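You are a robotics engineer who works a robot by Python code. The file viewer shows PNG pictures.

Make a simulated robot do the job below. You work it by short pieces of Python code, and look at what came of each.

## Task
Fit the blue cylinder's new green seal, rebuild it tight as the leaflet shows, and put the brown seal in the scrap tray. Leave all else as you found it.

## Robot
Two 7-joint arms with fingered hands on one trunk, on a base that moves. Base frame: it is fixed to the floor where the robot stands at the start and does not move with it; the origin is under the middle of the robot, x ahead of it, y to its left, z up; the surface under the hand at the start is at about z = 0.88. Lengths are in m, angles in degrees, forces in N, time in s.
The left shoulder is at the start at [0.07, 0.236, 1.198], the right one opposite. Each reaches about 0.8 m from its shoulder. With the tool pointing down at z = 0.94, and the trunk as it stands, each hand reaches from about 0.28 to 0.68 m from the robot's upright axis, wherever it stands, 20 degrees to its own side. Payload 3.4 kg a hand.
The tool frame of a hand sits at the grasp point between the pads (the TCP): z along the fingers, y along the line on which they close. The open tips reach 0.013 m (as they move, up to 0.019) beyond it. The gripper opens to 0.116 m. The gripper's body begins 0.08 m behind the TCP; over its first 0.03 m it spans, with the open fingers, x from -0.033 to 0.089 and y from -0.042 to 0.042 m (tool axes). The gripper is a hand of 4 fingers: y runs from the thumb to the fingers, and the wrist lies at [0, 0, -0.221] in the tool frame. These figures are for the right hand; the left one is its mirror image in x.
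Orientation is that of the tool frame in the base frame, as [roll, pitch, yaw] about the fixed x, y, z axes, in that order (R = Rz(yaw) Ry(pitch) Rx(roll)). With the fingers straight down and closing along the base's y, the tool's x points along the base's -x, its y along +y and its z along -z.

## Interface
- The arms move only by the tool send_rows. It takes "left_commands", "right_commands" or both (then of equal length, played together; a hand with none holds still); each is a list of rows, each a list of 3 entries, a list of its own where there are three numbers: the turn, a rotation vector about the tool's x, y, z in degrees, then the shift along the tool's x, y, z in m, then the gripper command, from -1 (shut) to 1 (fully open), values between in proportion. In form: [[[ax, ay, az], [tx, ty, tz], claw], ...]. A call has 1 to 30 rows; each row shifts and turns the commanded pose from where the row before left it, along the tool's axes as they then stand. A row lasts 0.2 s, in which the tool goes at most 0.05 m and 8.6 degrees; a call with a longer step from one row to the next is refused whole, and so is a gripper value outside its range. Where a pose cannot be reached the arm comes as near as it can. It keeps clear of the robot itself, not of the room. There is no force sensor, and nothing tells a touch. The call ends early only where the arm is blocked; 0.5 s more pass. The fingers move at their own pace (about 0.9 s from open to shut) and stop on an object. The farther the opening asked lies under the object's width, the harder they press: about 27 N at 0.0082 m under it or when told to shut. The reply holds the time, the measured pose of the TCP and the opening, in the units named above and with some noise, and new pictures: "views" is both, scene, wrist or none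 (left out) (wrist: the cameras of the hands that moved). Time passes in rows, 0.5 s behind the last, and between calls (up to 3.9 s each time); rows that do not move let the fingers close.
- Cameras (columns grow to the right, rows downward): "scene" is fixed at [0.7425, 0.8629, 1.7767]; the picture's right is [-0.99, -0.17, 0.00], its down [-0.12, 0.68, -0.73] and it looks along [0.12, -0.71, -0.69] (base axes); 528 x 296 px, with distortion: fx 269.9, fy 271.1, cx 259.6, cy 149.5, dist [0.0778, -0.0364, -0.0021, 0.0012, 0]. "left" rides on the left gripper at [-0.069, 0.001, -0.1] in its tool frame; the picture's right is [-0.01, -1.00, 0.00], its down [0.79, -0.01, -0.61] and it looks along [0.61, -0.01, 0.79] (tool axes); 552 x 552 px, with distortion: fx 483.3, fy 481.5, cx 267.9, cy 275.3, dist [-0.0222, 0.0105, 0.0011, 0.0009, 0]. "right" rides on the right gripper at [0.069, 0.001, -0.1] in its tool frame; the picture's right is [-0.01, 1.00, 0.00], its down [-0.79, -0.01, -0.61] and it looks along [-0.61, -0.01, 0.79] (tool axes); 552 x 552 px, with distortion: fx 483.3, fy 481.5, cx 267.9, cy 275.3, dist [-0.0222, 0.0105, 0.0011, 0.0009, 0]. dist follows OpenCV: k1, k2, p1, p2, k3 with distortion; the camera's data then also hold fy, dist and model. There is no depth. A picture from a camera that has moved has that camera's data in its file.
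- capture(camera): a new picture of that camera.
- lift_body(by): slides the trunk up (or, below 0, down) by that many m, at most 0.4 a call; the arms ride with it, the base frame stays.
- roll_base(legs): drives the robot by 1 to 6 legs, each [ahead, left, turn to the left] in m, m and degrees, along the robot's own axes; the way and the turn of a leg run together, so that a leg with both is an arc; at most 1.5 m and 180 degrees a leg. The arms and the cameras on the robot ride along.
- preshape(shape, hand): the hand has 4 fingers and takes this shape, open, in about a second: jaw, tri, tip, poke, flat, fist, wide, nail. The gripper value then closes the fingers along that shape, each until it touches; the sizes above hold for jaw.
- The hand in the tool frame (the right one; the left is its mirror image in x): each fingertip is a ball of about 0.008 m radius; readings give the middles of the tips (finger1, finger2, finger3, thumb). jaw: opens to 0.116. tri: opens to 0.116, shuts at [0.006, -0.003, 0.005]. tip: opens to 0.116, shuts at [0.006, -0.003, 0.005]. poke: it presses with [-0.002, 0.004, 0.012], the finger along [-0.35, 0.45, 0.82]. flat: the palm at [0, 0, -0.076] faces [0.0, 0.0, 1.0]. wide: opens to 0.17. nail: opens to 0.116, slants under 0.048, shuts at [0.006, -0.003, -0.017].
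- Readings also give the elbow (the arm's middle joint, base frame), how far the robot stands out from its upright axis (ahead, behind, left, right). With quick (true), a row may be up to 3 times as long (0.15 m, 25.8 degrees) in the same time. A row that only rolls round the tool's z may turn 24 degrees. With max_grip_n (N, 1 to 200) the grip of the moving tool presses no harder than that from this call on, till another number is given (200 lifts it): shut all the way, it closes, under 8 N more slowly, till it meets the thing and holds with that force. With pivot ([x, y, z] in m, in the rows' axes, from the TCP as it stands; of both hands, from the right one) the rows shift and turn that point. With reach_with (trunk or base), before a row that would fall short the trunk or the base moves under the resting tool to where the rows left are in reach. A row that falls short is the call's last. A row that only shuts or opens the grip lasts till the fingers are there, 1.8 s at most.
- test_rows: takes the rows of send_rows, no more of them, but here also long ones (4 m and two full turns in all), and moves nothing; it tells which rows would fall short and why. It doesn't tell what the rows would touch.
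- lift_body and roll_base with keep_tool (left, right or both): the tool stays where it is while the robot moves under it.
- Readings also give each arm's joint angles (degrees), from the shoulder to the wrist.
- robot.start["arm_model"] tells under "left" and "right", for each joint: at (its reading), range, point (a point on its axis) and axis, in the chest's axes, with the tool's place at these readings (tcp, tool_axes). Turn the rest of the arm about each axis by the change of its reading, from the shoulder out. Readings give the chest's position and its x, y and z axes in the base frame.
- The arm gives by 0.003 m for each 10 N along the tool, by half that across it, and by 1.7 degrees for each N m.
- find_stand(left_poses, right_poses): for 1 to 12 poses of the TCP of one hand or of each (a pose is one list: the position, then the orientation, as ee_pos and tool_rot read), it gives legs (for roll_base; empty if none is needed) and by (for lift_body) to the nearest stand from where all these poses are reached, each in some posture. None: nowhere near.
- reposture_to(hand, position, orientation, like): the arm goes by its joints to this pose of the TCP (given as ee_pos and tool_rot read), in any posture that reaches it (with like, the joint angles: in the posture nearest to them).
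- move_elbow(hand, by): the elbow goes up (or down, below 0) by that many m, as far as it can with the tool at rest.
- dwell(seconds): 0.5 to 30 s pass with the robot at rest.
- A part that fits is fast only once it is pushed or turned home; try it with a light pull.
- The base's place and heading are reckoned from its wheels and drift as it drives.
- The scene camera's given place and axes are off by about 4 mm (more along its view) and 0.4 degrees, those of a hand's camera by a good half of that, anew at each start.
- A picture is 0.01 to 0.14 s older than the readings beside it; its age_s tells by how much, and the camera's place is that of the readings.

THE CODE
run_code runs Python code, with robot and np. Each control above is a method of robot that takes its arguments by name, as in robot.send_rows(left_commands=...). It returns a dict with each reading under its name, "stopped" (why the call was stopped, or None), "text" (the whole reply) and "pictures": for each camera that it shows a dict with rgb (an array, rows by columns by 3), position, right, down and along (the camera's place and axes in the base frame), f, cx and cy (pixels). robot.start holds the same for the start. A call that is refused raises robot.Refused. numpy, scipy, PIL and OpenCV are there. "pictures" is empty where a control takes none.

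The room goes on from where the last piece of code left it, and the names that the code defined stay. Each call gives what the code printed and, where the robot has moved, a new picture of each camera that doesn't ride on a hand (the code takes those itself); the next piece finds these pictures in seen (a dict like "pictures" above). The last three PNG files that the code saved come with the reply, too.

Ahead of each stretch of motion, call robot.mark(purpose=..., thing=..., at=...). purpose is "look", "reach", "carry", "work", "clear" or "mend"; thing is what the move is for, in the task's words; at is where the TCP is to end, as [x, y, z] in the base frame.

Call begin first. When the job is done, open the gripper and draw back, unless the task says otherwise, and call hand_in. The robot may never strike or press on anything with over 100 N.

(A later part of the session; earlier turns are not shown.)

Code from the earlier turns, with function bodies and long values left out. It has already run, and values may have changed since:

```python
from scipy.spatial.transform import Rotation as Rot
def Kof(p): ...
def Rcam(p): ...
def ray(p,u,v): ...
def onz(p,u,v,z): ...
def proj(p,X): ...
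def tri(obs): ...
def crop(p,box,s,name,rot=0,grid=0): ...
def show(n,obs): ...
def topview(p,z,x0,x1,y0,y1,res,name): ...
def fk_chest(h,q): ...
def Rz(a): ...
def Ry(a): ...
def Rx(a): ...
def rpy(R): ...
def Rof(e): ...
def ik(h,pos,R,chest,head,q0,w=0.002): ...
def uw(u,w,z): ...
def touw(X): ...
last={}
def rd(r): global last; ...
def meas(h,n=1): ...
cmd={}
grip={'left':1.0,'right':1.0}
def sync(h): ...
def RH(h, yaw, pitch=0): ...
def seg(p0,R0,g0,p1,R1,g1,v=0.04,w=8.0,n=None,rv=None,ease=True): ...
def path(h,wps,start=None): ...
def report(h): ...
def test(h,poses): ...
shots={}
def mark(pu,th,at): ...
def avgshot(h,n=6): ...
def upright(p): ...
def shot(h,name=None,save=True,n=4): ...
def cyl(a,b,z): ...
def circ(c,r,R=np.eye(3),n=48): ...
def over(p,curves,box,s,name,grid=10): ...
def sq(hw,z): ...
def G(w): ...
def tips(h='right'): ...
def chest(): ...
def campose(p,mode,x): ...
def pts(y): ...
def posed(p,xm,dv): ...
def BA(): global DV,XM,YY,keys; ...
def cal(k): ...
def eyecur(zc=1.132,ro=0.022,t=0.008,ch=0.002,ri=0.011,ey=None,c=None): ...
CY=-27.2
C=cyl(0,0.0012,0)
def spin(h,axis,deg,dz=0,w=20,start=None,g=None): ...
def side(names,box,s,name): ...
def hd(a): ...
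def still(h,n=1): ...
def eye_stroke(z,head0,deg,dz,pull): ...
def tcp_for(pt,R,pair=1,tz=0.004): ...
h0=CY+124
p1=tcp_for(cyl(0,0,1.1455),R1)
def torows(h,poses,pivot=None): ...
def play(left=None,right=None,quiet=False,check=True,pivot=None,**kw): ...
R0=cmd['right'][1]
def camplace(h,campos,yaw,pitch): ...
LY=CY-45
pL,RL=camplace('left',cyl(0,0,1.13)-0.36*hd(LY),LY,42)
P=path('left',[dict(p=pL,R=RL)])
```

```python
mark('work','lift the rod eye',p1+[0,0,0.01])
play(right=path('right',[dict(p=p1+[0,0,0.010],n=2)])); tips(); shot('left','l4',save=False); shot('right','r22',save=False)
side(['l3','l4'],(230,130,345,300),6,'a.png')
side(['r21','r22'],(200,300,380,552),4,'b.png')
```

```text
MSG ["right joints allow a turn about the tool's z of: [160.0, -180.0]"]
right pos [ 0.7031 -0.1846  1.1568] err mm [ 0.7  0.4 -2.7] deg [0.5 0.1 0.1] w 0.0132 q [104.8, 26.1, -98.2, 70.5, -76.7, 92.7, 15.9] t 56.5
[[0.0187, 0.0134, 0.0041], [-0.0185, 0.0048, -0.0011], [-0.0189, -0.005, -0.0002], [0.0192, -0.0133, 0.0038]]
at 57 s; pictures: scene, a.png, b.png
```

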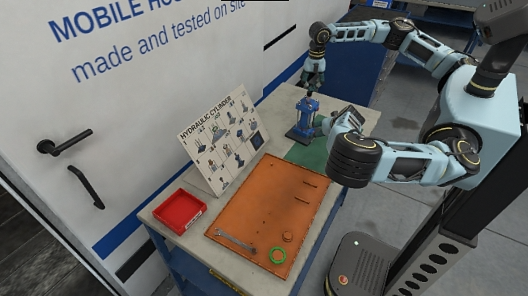

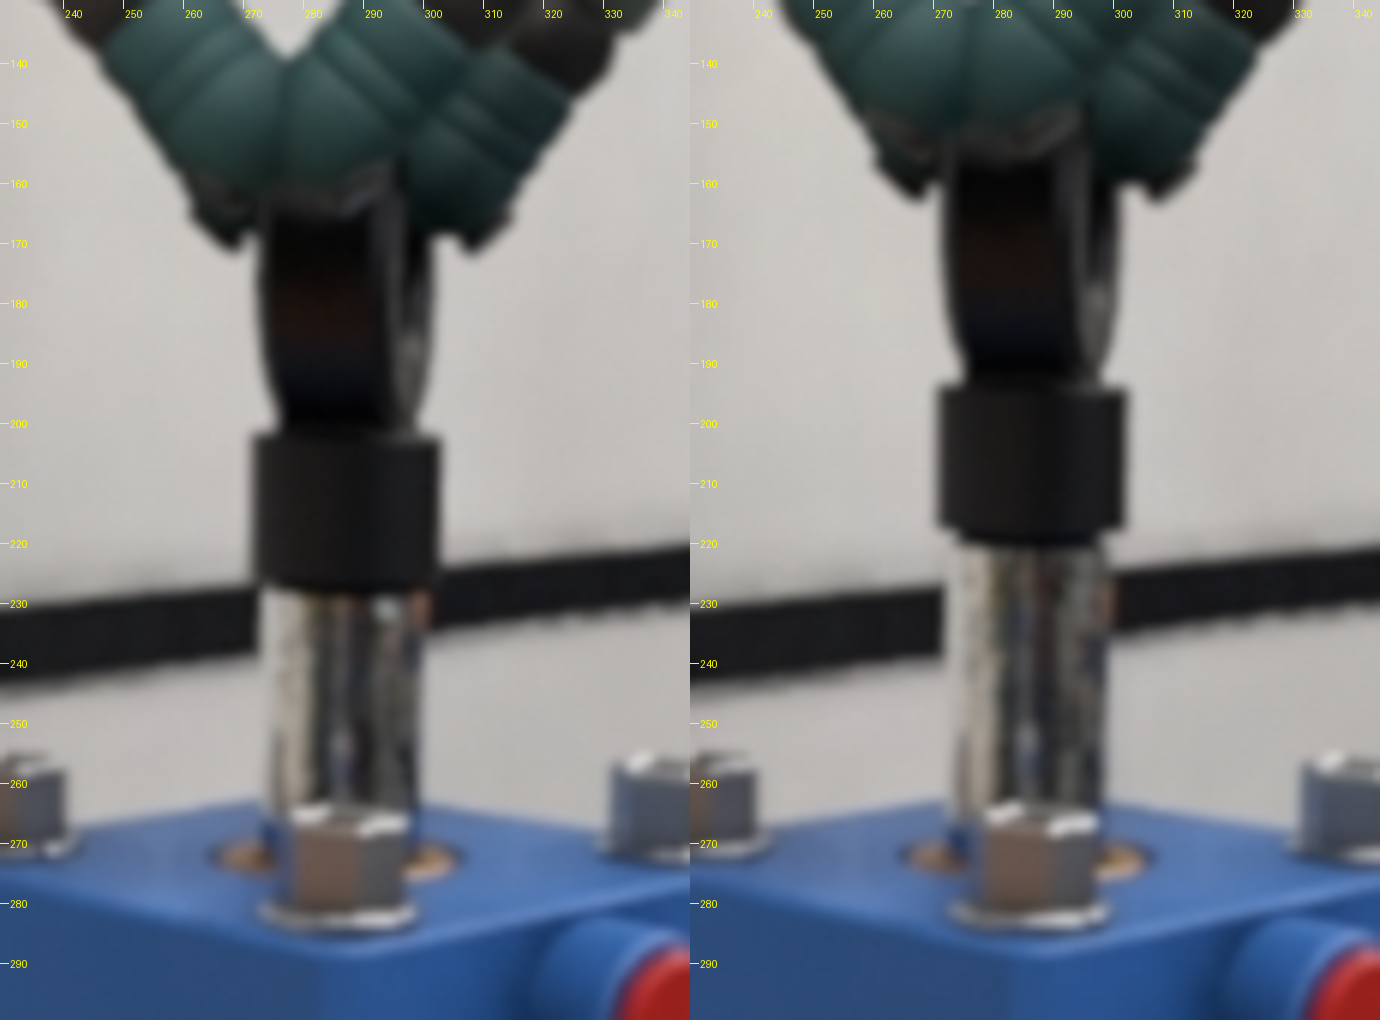

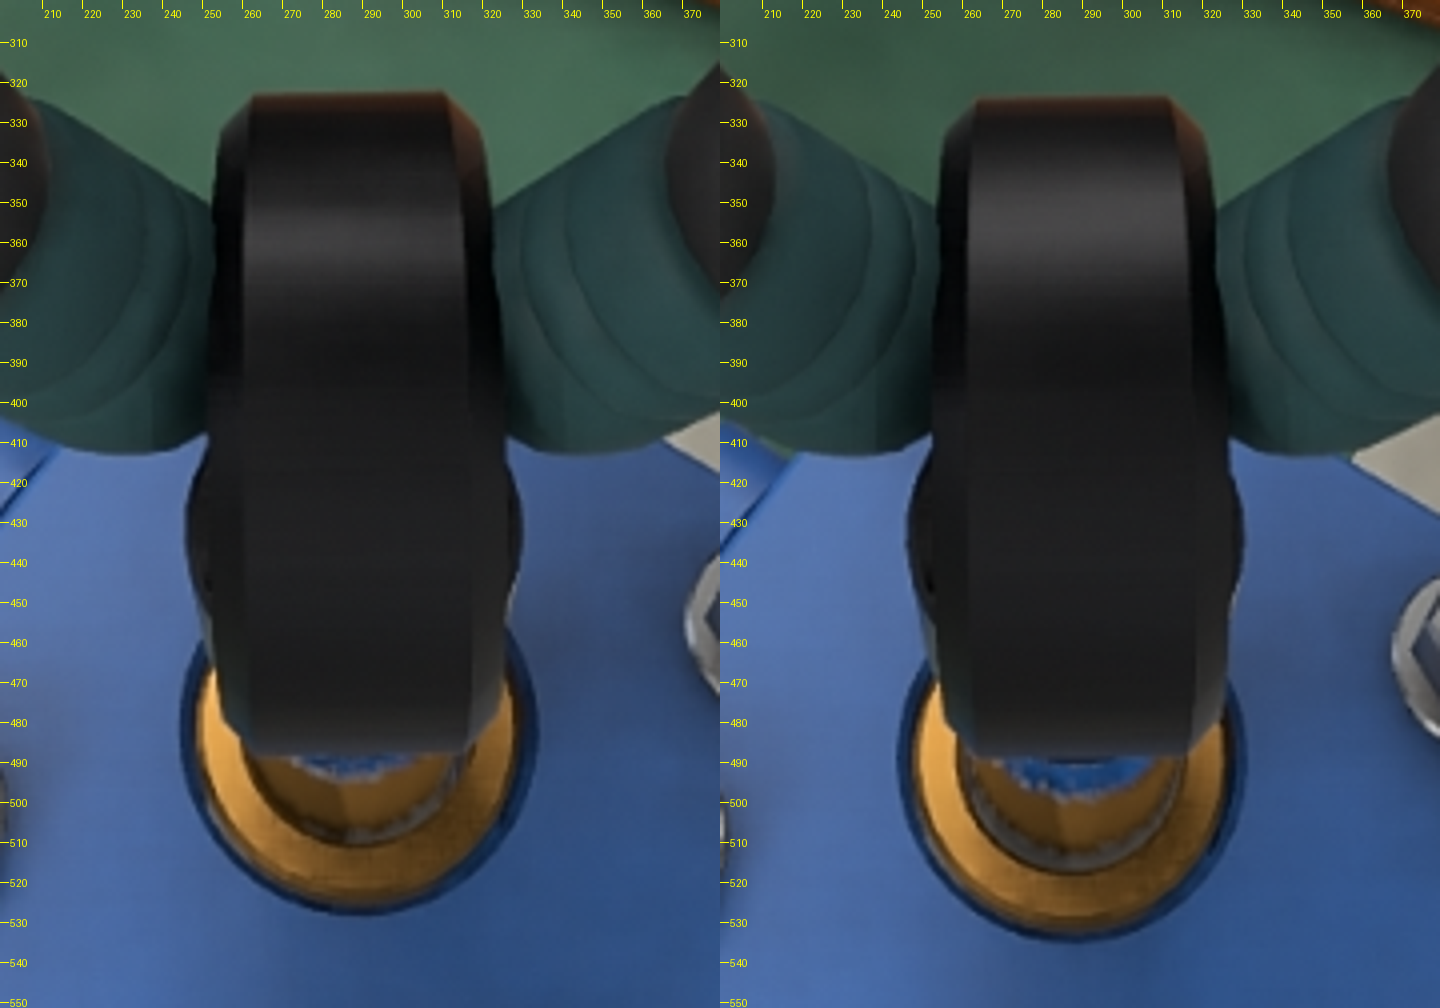

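```python
RLh=RH('left',LY,90)
pLg=cyl(0,0,1.111)-0.002*hd(LY)
mark('reach','piston rod, to hold it still',pLg)
PR=path('right',[dict(p=p1+[0,0,0.0525],v=0.01)])
PL=path('left',[dict(p=pLg-0.075*hd(LY),R=RLh,g=G(0.05))])
play(left=PL,right=PR); shot('left','l5'); shot('right','r23')
```

```text
MSG ["left joints allow a turn about the tool's z of: [280.0, -130.0]", "right joints allow a turn about the tool's z of: [160.0, -180.0]"]
left pos [ 0.6808 -0.1311  1.1098] err mm [-0.3 -0.6 -1.2] deg [0.2 0.2 0.2] w 0.0496 q [24.5, 20.9, -51.5, 105.3, -164.0, 13.8, 106.3] t 59.0
right pos [ 0.703  -0.1857  1.2024] err mm [ 0.6 -0.7  0.4] deg [0.2 0.  0.1] w 0.0132 q [108.3, 24.4, -96.4, 66.7, -75.1, 97.6, 14.5] t 59.0
at 59 s; pictures: scene, l5.png, r23.png
```

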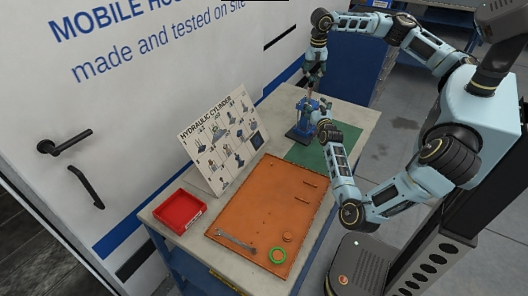

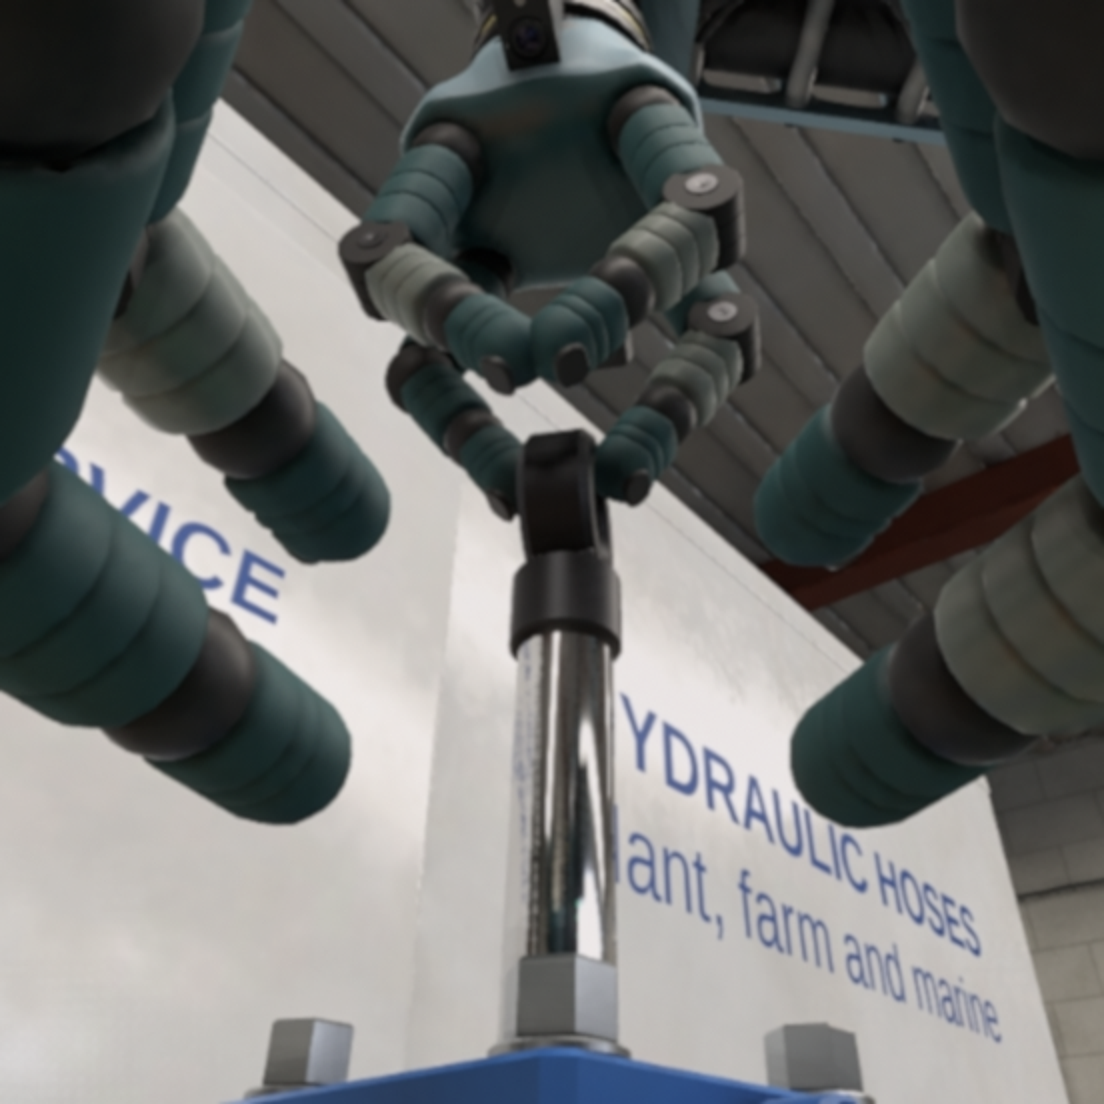

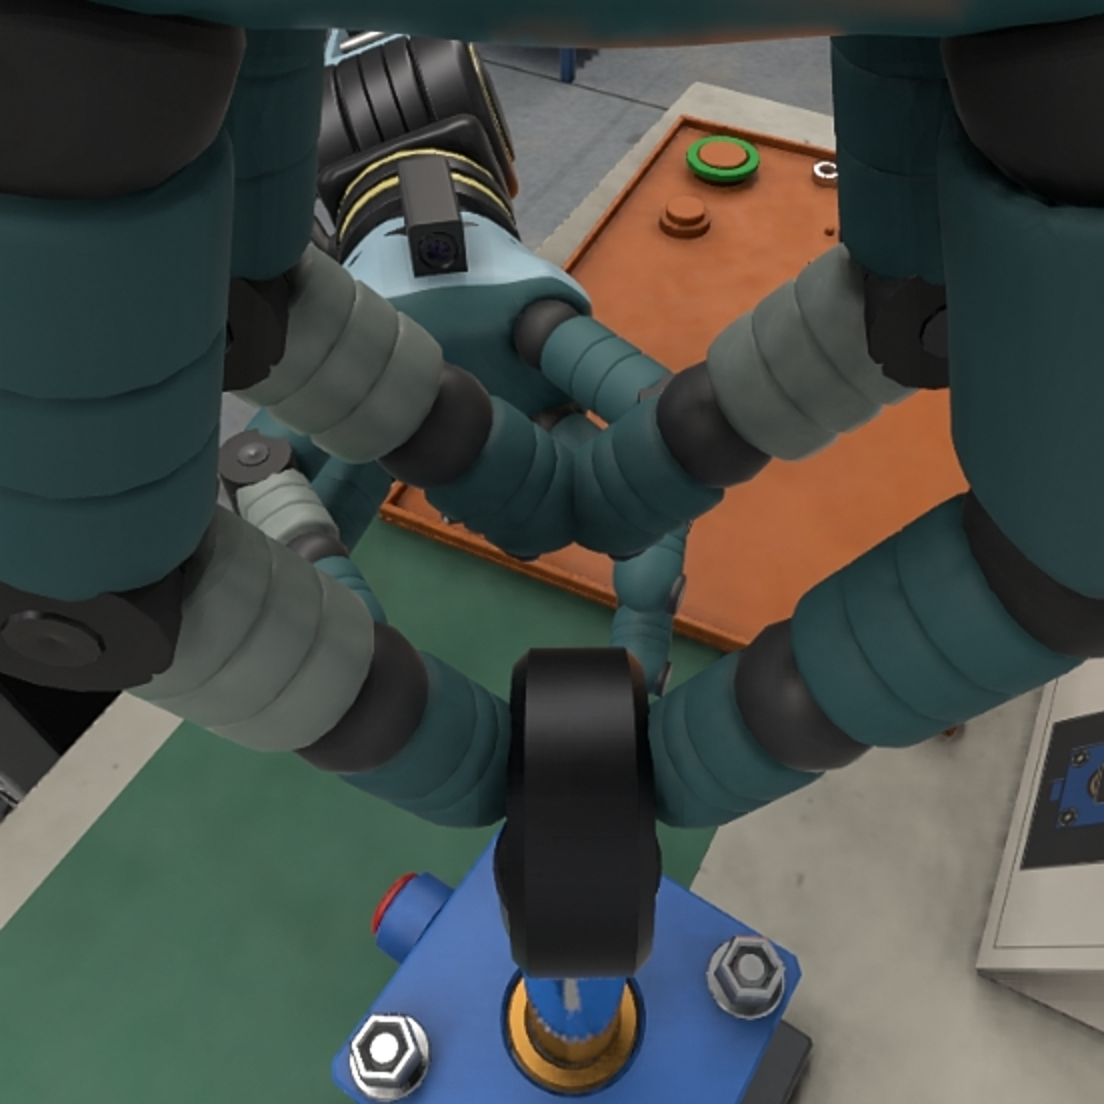

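```python
print(last['left_elbow'],touw(last['left_elbow']))
PL=path('left',[dict(p=pLg,g=G(0.036),v=0.025)])
test('left',PL)
ch,hd_=chest()
q,e,ea=ik('left',pLg,RLh,ch,hd_,np.array(last['left_joint angles'])); print(q.round(0),e,ea,Rz(hd_)@fk_chest('left',q)[2][3]+ch)
```

```text
[0.5189, 0.37, 1.0672] [0.34625493 0.53503713 1.0672    ]
every row is in reach
left fingertips at the last pose, as now bent (base frame): [[0.673, -0.217, 1.091], [0.673, -0.217, 1.129], [0.736, -0.197, 1.129], [0.736, -0.197, 1.091]]
[  35.    8.  -55.   86. -162.   10.  104.] 1.2302575475260067e-09 2.0002482777176425e-07 [0.54217814 0.29732916 1.08127662]
at 59 s; pictures: scene
```

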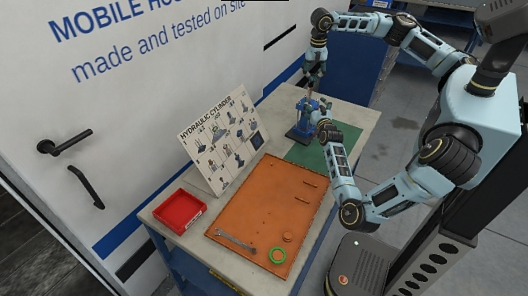

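```python
play(left=PL); shot('left','l6'); shot('right','r24')
```

```text
MSG ["left joints allow a turn about the tool's z of: [280.0, -70.0]"]
left pos [ 0.7031 -0.2031  1.1093] err mm [-0.9 -1.2 -1.7] deg [ 0.2  0.2 -0.1] w 0.0354 q [30.4, 5.8, -49.8, 87.2, -150.5, 12.7, 87.5] t 61.3
at 61 s; pictures: scene, l6.png, r24.png
```

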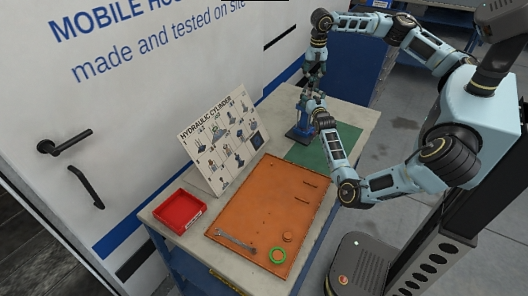

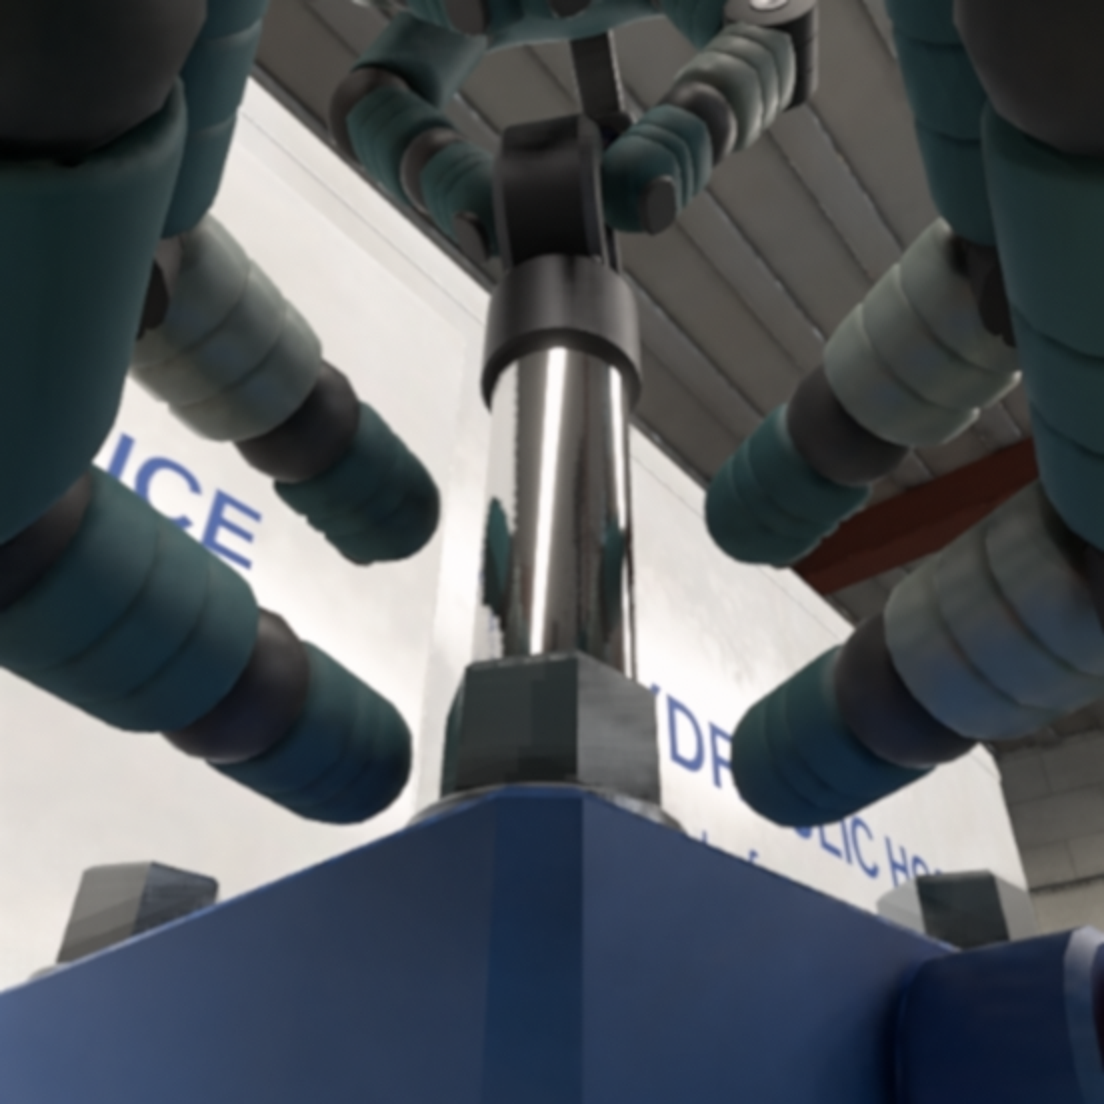

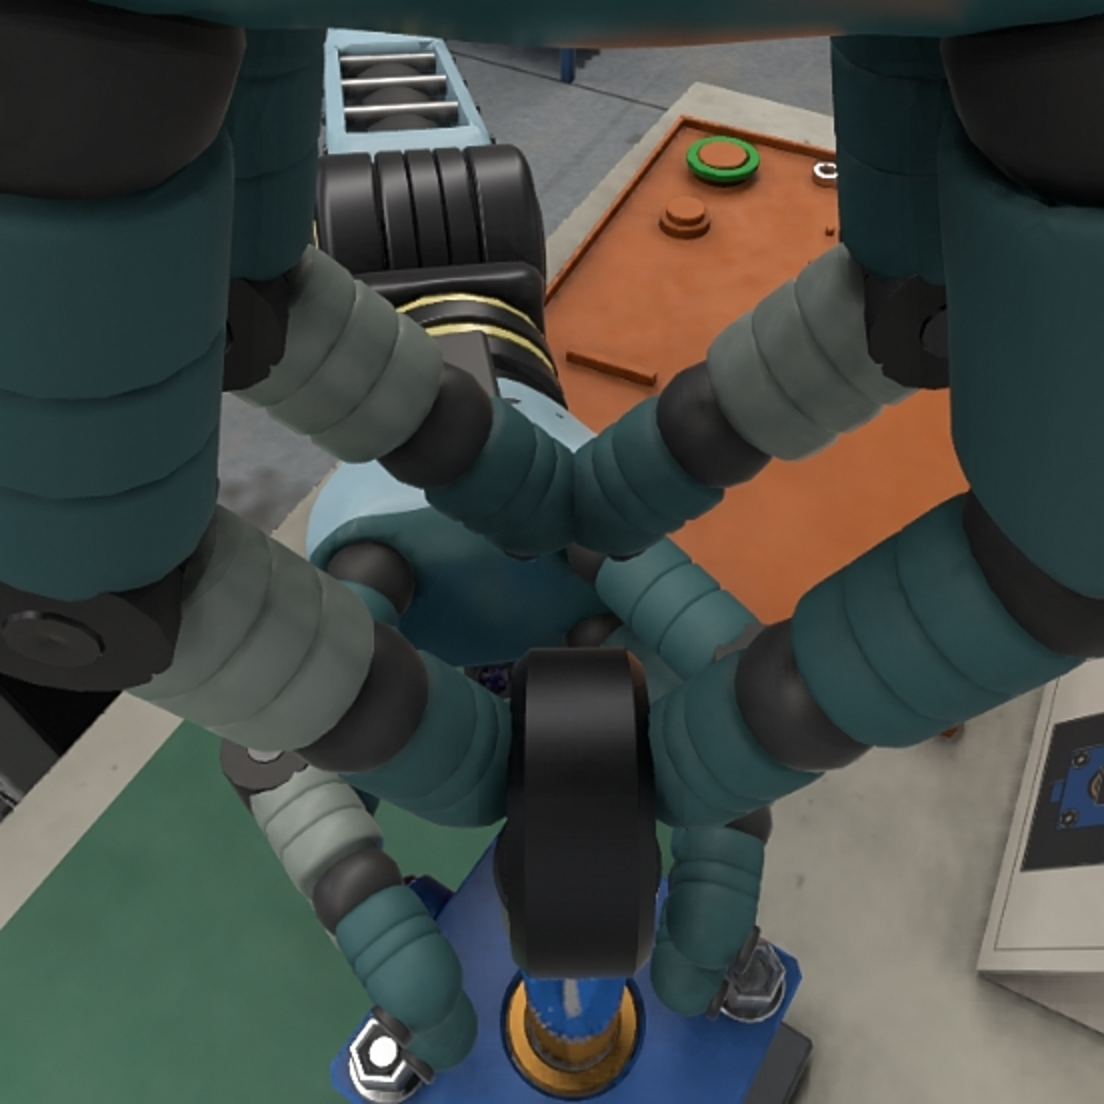

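```python
p=shots['r24']; q=posed(p,XM,np.zeros(6))
pl,Rl=meas('left')
cur=[(pl+Rl@np.array(t))[None] for t in last['left_fingertips']]+[cyl(0,0,1.0905)[None],cyl(0,0,1.1285)[None],circ(cyl(0,0,1.062),0.016)]
for a in (-1,1): cur+=[circ(cyl(a*.029,-a*0+-.029,1.075),0.0075),circ(cyl(a*.029,.029,1.075),0.0075)]
over(q,cur,(140,380,420,552),5,'a.png'); print(last['left_fingertips'])
```

```text
[[-0.0187, 0.0261, 0.0048], [0.0186, 0.0263, 0.0049], [0.019, -0.0256, 0.0042], [-0.0196, -0.026, 0.0051]]
at 61 s; pictures: a.png
```

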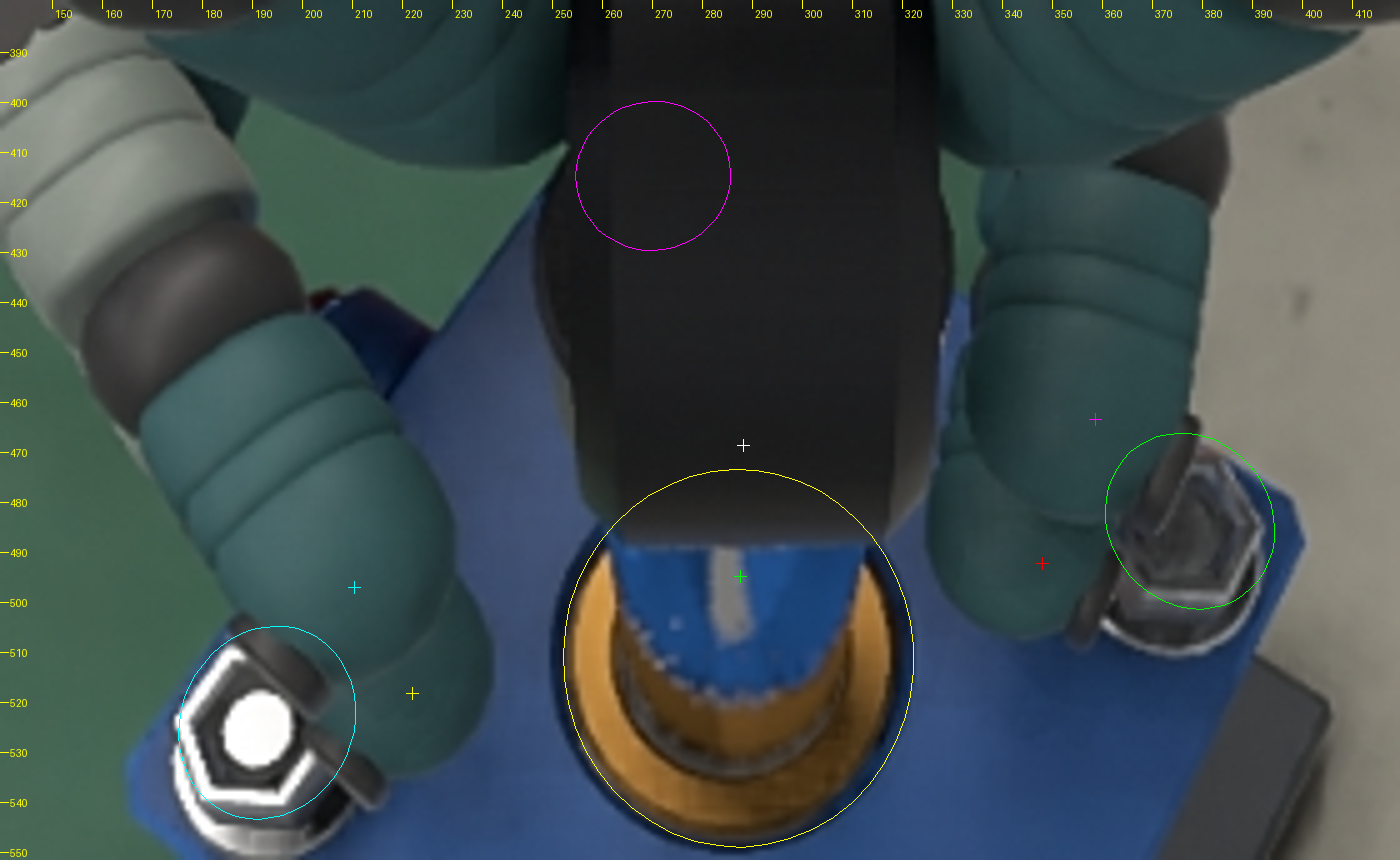

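```python
pLg=pLg+0.0022*hd(LY+90)
mark('work','hold the piston rod, unscrew the rod eye',cmd['right'][0])
play(left=path('left',[dict(p=pLg,n=1),dict(g=-1,n=1)]),max_grip_n=200); tips('left'); report('right'); shot('left','l7')
play(right=path('right',[dict(g=-1,n=1)]),max_grip_n=200); tips()
P=path('right',[dict(p=cmd['right'][0]-[0,0,0.0015],n=1)])
P+=spin('right',C,43,0,w=8,start=P[-1])
play(right=P); tips(); report('left'); shot('left','l8'); shot('right','r25')
```

```text
MSG ["left joints allow a turn about the tool's z of: [280.0, -60.0]"]
left pos [ 0.7054 -0.2039  1.1101] err mm [-0.7 -2.6 -0.9] deg [0.2 0.2 0.1] w 0.0153 q [31.0, 5.9, -50.0, 86.8, -150.0, 12.4, 87.5] t 62.7
[[-0.0194, 0.0137, 0.0041], [0.0188, 0.0157, 0.004], [0.0185, -0.0143, 0.0039], [-0.0194, -0.0143, 0.0037]]
right pos [ 0.7018 -0.1855  1.2019] err mm [-0.6 -0.5 -0.1] deg [0.3 0.  0.1] w 0.0133 q [108.4, 24.4, -96.3, 66.9, -75.1, 97.6, 14.8] t 62.7
MSG ["right joints allow a turn about the tool's z of: [160.0, -180.0]"]
right pos [ 0.7018 -0.1856  1.2018] err mm [-0.6 -0.6 -0.2] deg [0.3 0.  0.1] w 0.0129 q [108.4, 24.4, -96.3, 66.9, -75.1, 97.6, 14.8] t 63.2
[[0.0185, 0.0116, 0.0044], [-0.0185, 0.0048, -0.0011], [-0.0189, -0.005, -0.0002], [0.0192, -0.0133, 0.0038]]
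MSG ["right joints allow a turn about the tool's z of: [200.0, -140.0]"]
right pos [ 0.6906 -0.1922  1.1997] err mm [ 0.5 -0.6 -0.8] deg [0.1 0.3 0.2] w 0.0129 q [106.9, 27.6, -93.4, 71.0, -77.3, 99.2, -26.9] t 65.4
[[0.0185, 0.0116, 0.0044], [-0.0185, 0.0048, -0.0011], [-0.0189, -0.005, -0.0002], [0.018, -0.0126, 0.004]]
left pos [ 0.706  -0.2026  1.1085] err mm [-0.1 -1.3 -2.5] deg [0.2 0.2 0.3] w 0.0157 q [30.8, 5.8, -50.0, 86.6, -150.1, 12.4, 87.5] t 65.4
at 65 s; pictures: scene, l7.png, l8.png, r25.png
```

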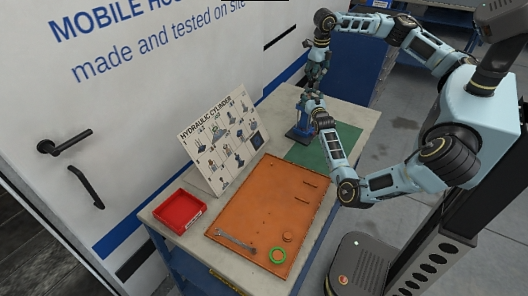

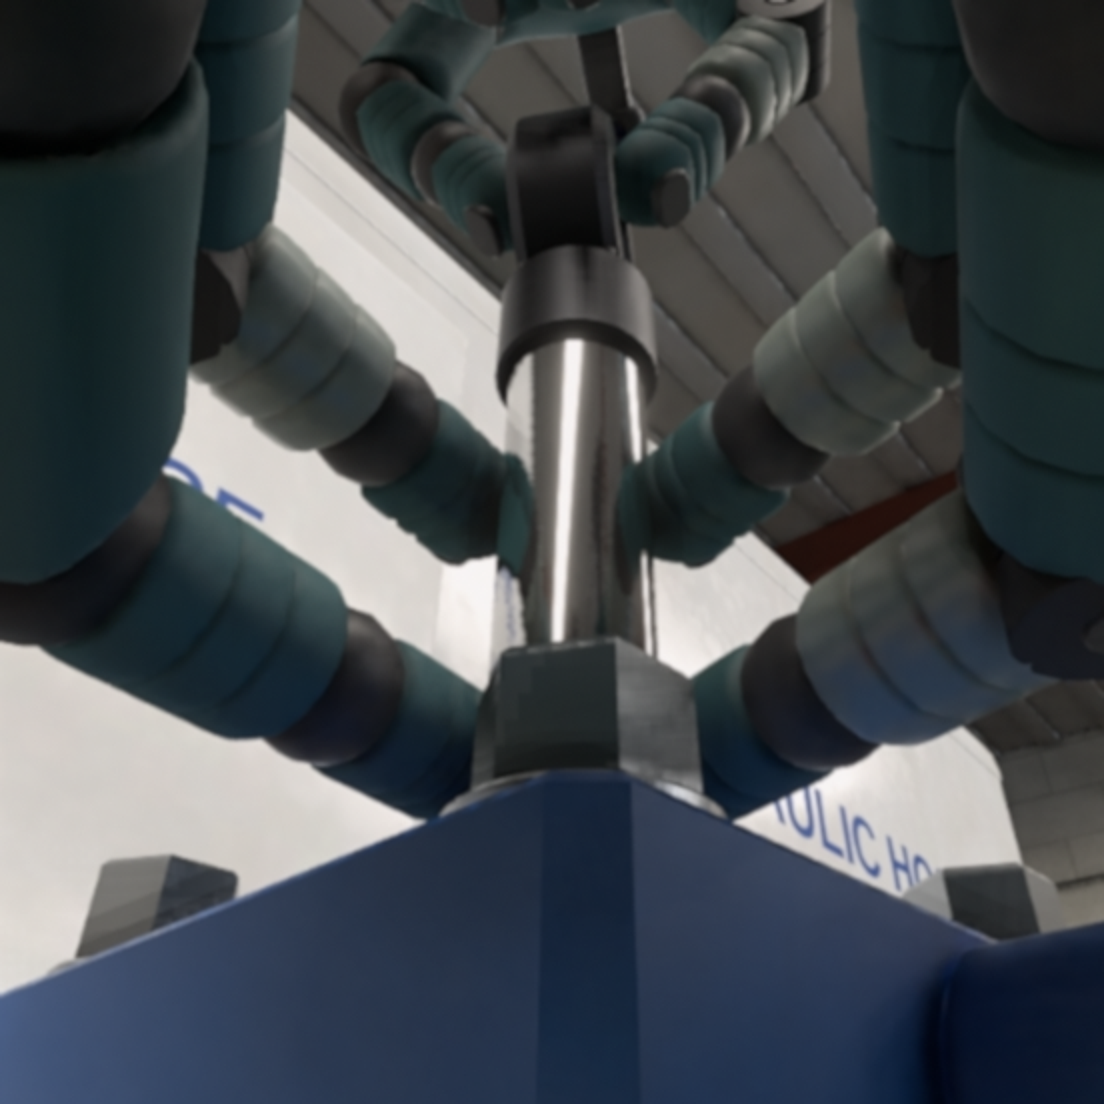

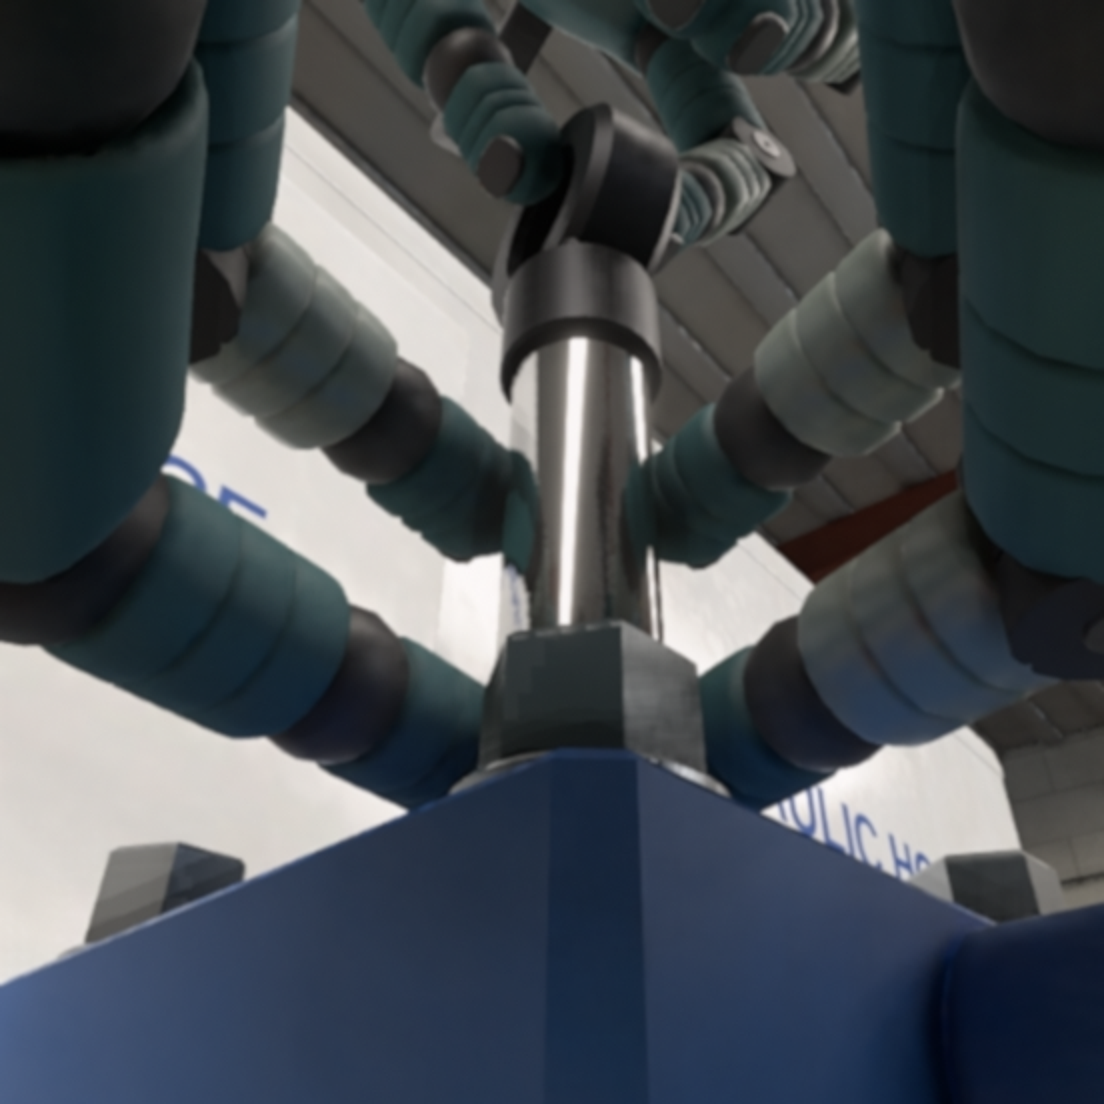

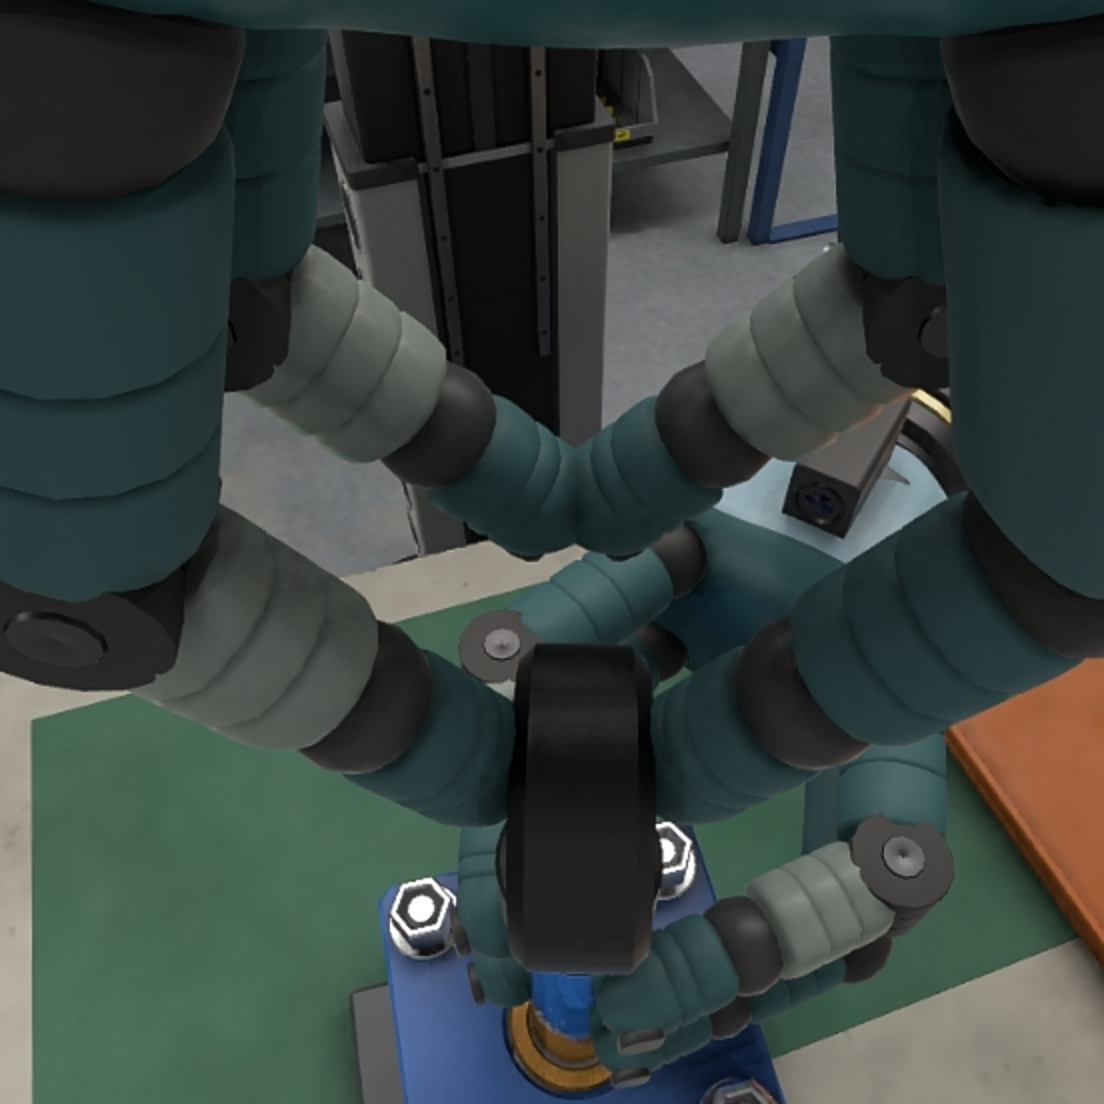

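```python
P=spin('right',C,137,0.003,w=8.3)
play(right=P); tips(); report('left'); shot('left','l9',save=False); shot('right','r26')
side(['l7','l8','l9'],(225,30,350,300),4,'a.png')
```

```text
MSG ["right joints allow a turn about the tool's z of: [350.0, 0.0]"]
right pos [ 0.7065 -0.2232  1.2031] err mm [-0.4 -0.5 -0.4] deg [-0.3 -0.  -0.2] w 0.0129 q [103.6, 25.6, -88.5, 61.7, -83.1, 102.3, -170.5] t 69.5
[[0.0185, 0.0116, 0.0044], [-0.0185, 0.0048, -0.0011], [-0.0189, -0.005, -0.0002], [0.0182, -0.0137, 0.0032]]
left pos [ 0.7046 -0.2023  1.1104] err mm [-1.5 -1.  -0.6] deg [0.2 0.1 0.2] w 0.0157 q [30.8, 5.8, -49.9, 86.9, -150.2, 12.6, 87.5] t 69.5
at 70 s; pictures: scene, r26.png, a.png
```

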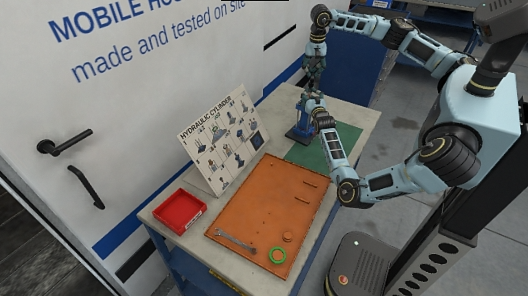

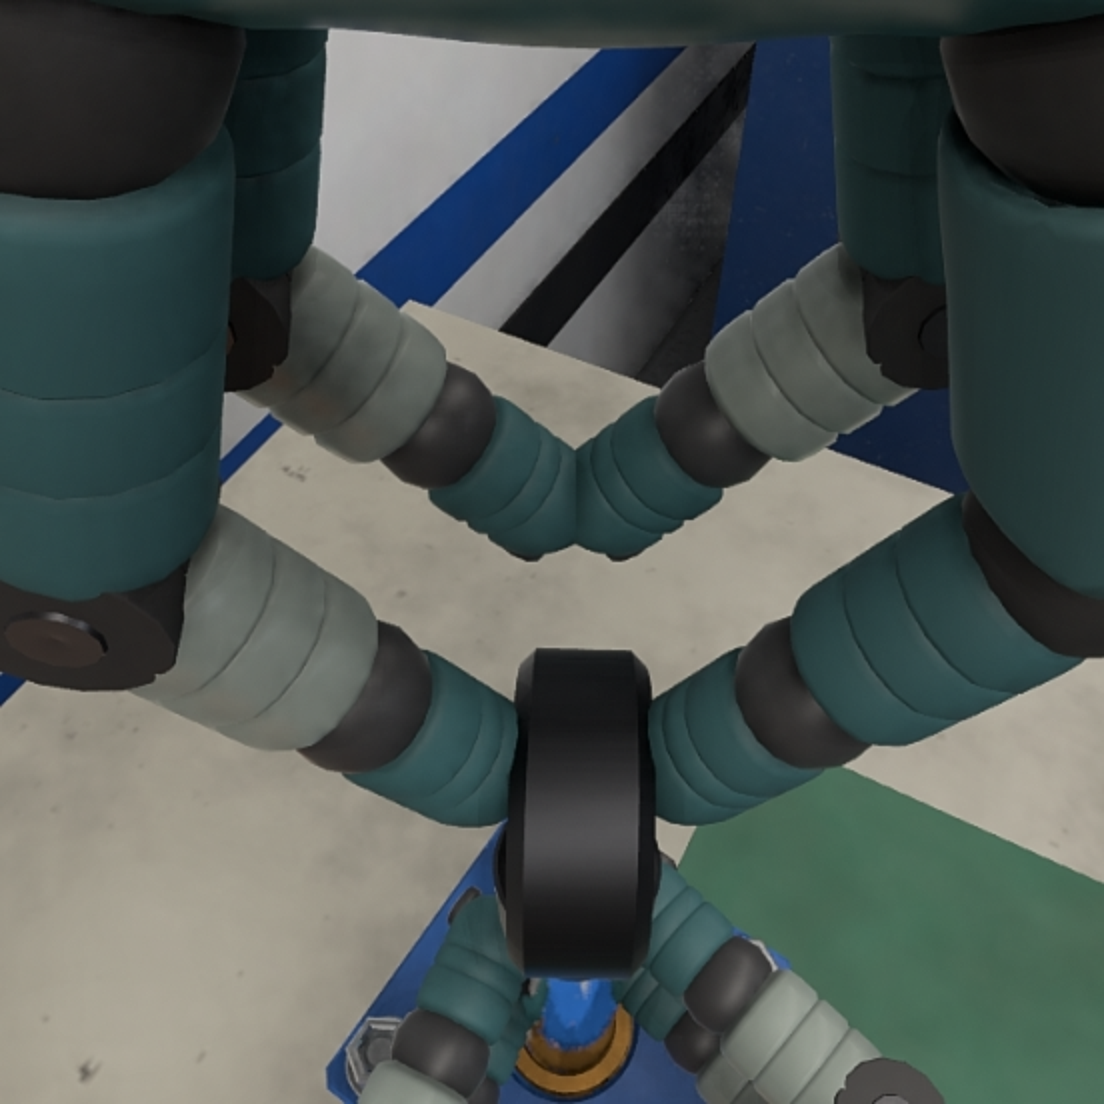

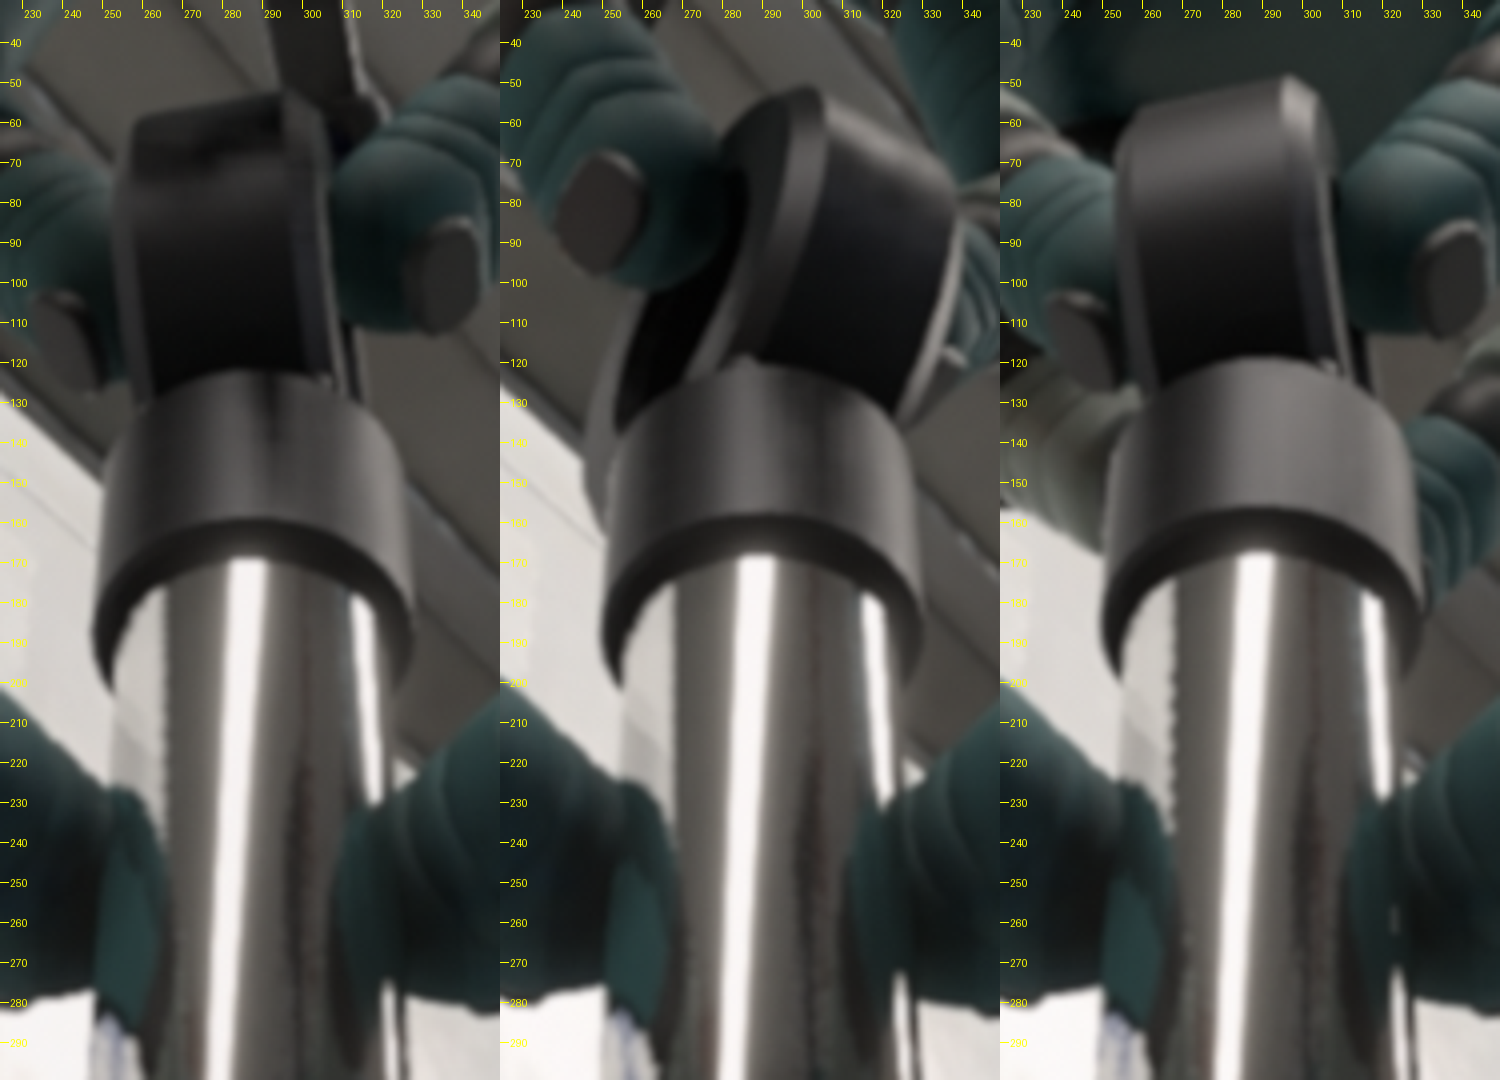

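```python
def play(left=None,right=None,quiet=False,check=True,**kw):
    P={k:v for k,v in (('left',left),('right',right)) if v}
    N=max(len(v) for v in P.values())
    for k in P: P[k]=P[k]+[P[k][-1]]*(N-len(P[k]))
    nch=int(np.ceil(N/30)); sz=int(np.ceil(N/nch))
    for i in range(0,N,sz):
        a={k+'_commands':torows(k,v[i:i+sz]) for k,v in P.items()}
        if check:
            t=robot.test_rows(**a)['text']
            if 'fall short' in t: print(t); raise RuntimeError('would fall short; chunk %d not sent'%i)
        r=rd(robot.send_rows(**a,**kw))
        for k,v in P.items():
            e=v[i:i+sz][-1]; cmd[k]=(e[0],e[1]); grip[k]=e[2]
        extra=[l for l in r['text'].split('\n') if not l.startswith(('time_s','left_','right_','trunk travel','robot x','stands out','chest ')) and 'joints allow' not in l]
        if extra: print('MSG',extra)
        bad=any(np.linalg.norm(meas(k)[0]-cmd[k][0])>0.02 for k in P)
        if r['stopped'] or bad or any('reach' in l for l in extra):
            print('STOPPED',r['stopped'])
            for k in P: report(k); sync(k)
            raise RuntimeError('stopped')
    if not quiet:
        for k in P: report(k)
    return r
def eye_regrip(deg,z):
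    p,R=cmd['right']
    P=path('right',[dict(g=G(0.046),n=1),dict(p=cyl(0,0,z),n=2)])
    P+=spin('right',C,deg,start=P[-1],w=23); R=P[-1][1]
    P+=path('right',[dict(p=tcp_for(cyl(0,0,0),R,tz=0)+[0,0,z],g=G(0.028),n=2),dict(g=-1,n=1)],start=P[-1])
    play(right=P)
eye_regrip(-182,1.1995); tips(); shot('left','l10',save=False)
play(right=spin('right',C,182,0.004,w=8.4)); report('left'); shot('left','l11',save=False); shot('right','r27')
side(['l9','l10','l11'],(225,30,350,300),4,'a.png')
```

```text
right pos [ 0.7027 -0.1858  1.1979] err mm [-0.4 -0.9 -1.6] deg [0.3 0.1 0. ] w 0.0091 q [107.7, 24.2, -96.0, 66.6, -75.5, 97.6, 16.8] t 76.2
[[0.0197, 0.0131, 0.003], [-0.019, 0.0047, 0.0026], [-0.018, -0.0044, 0.0027], [0.0203, -0.01, 0.0027]]
right pos [ 0.7066 -0.2222  1.2042] err mm [-0.3  0.5  0.7] deg [-0.4  0.3  0.1] w 0.0088 q [103.5, 25.2, -88.1, 61.3, -83.3, 102.8, -170.8] t 81.3
left pos [ 0.7051 -0.2043  1.1118] err mm [-1.  -3.   0.8] deg [0.3 0.3 0.2] w 0.0158 q [30.6, 5.2, -49.0, 87.0, -148.7, 13.4, 85.4] t 81.3
at 81 s; pictures: scene, r27.png, a.png
```

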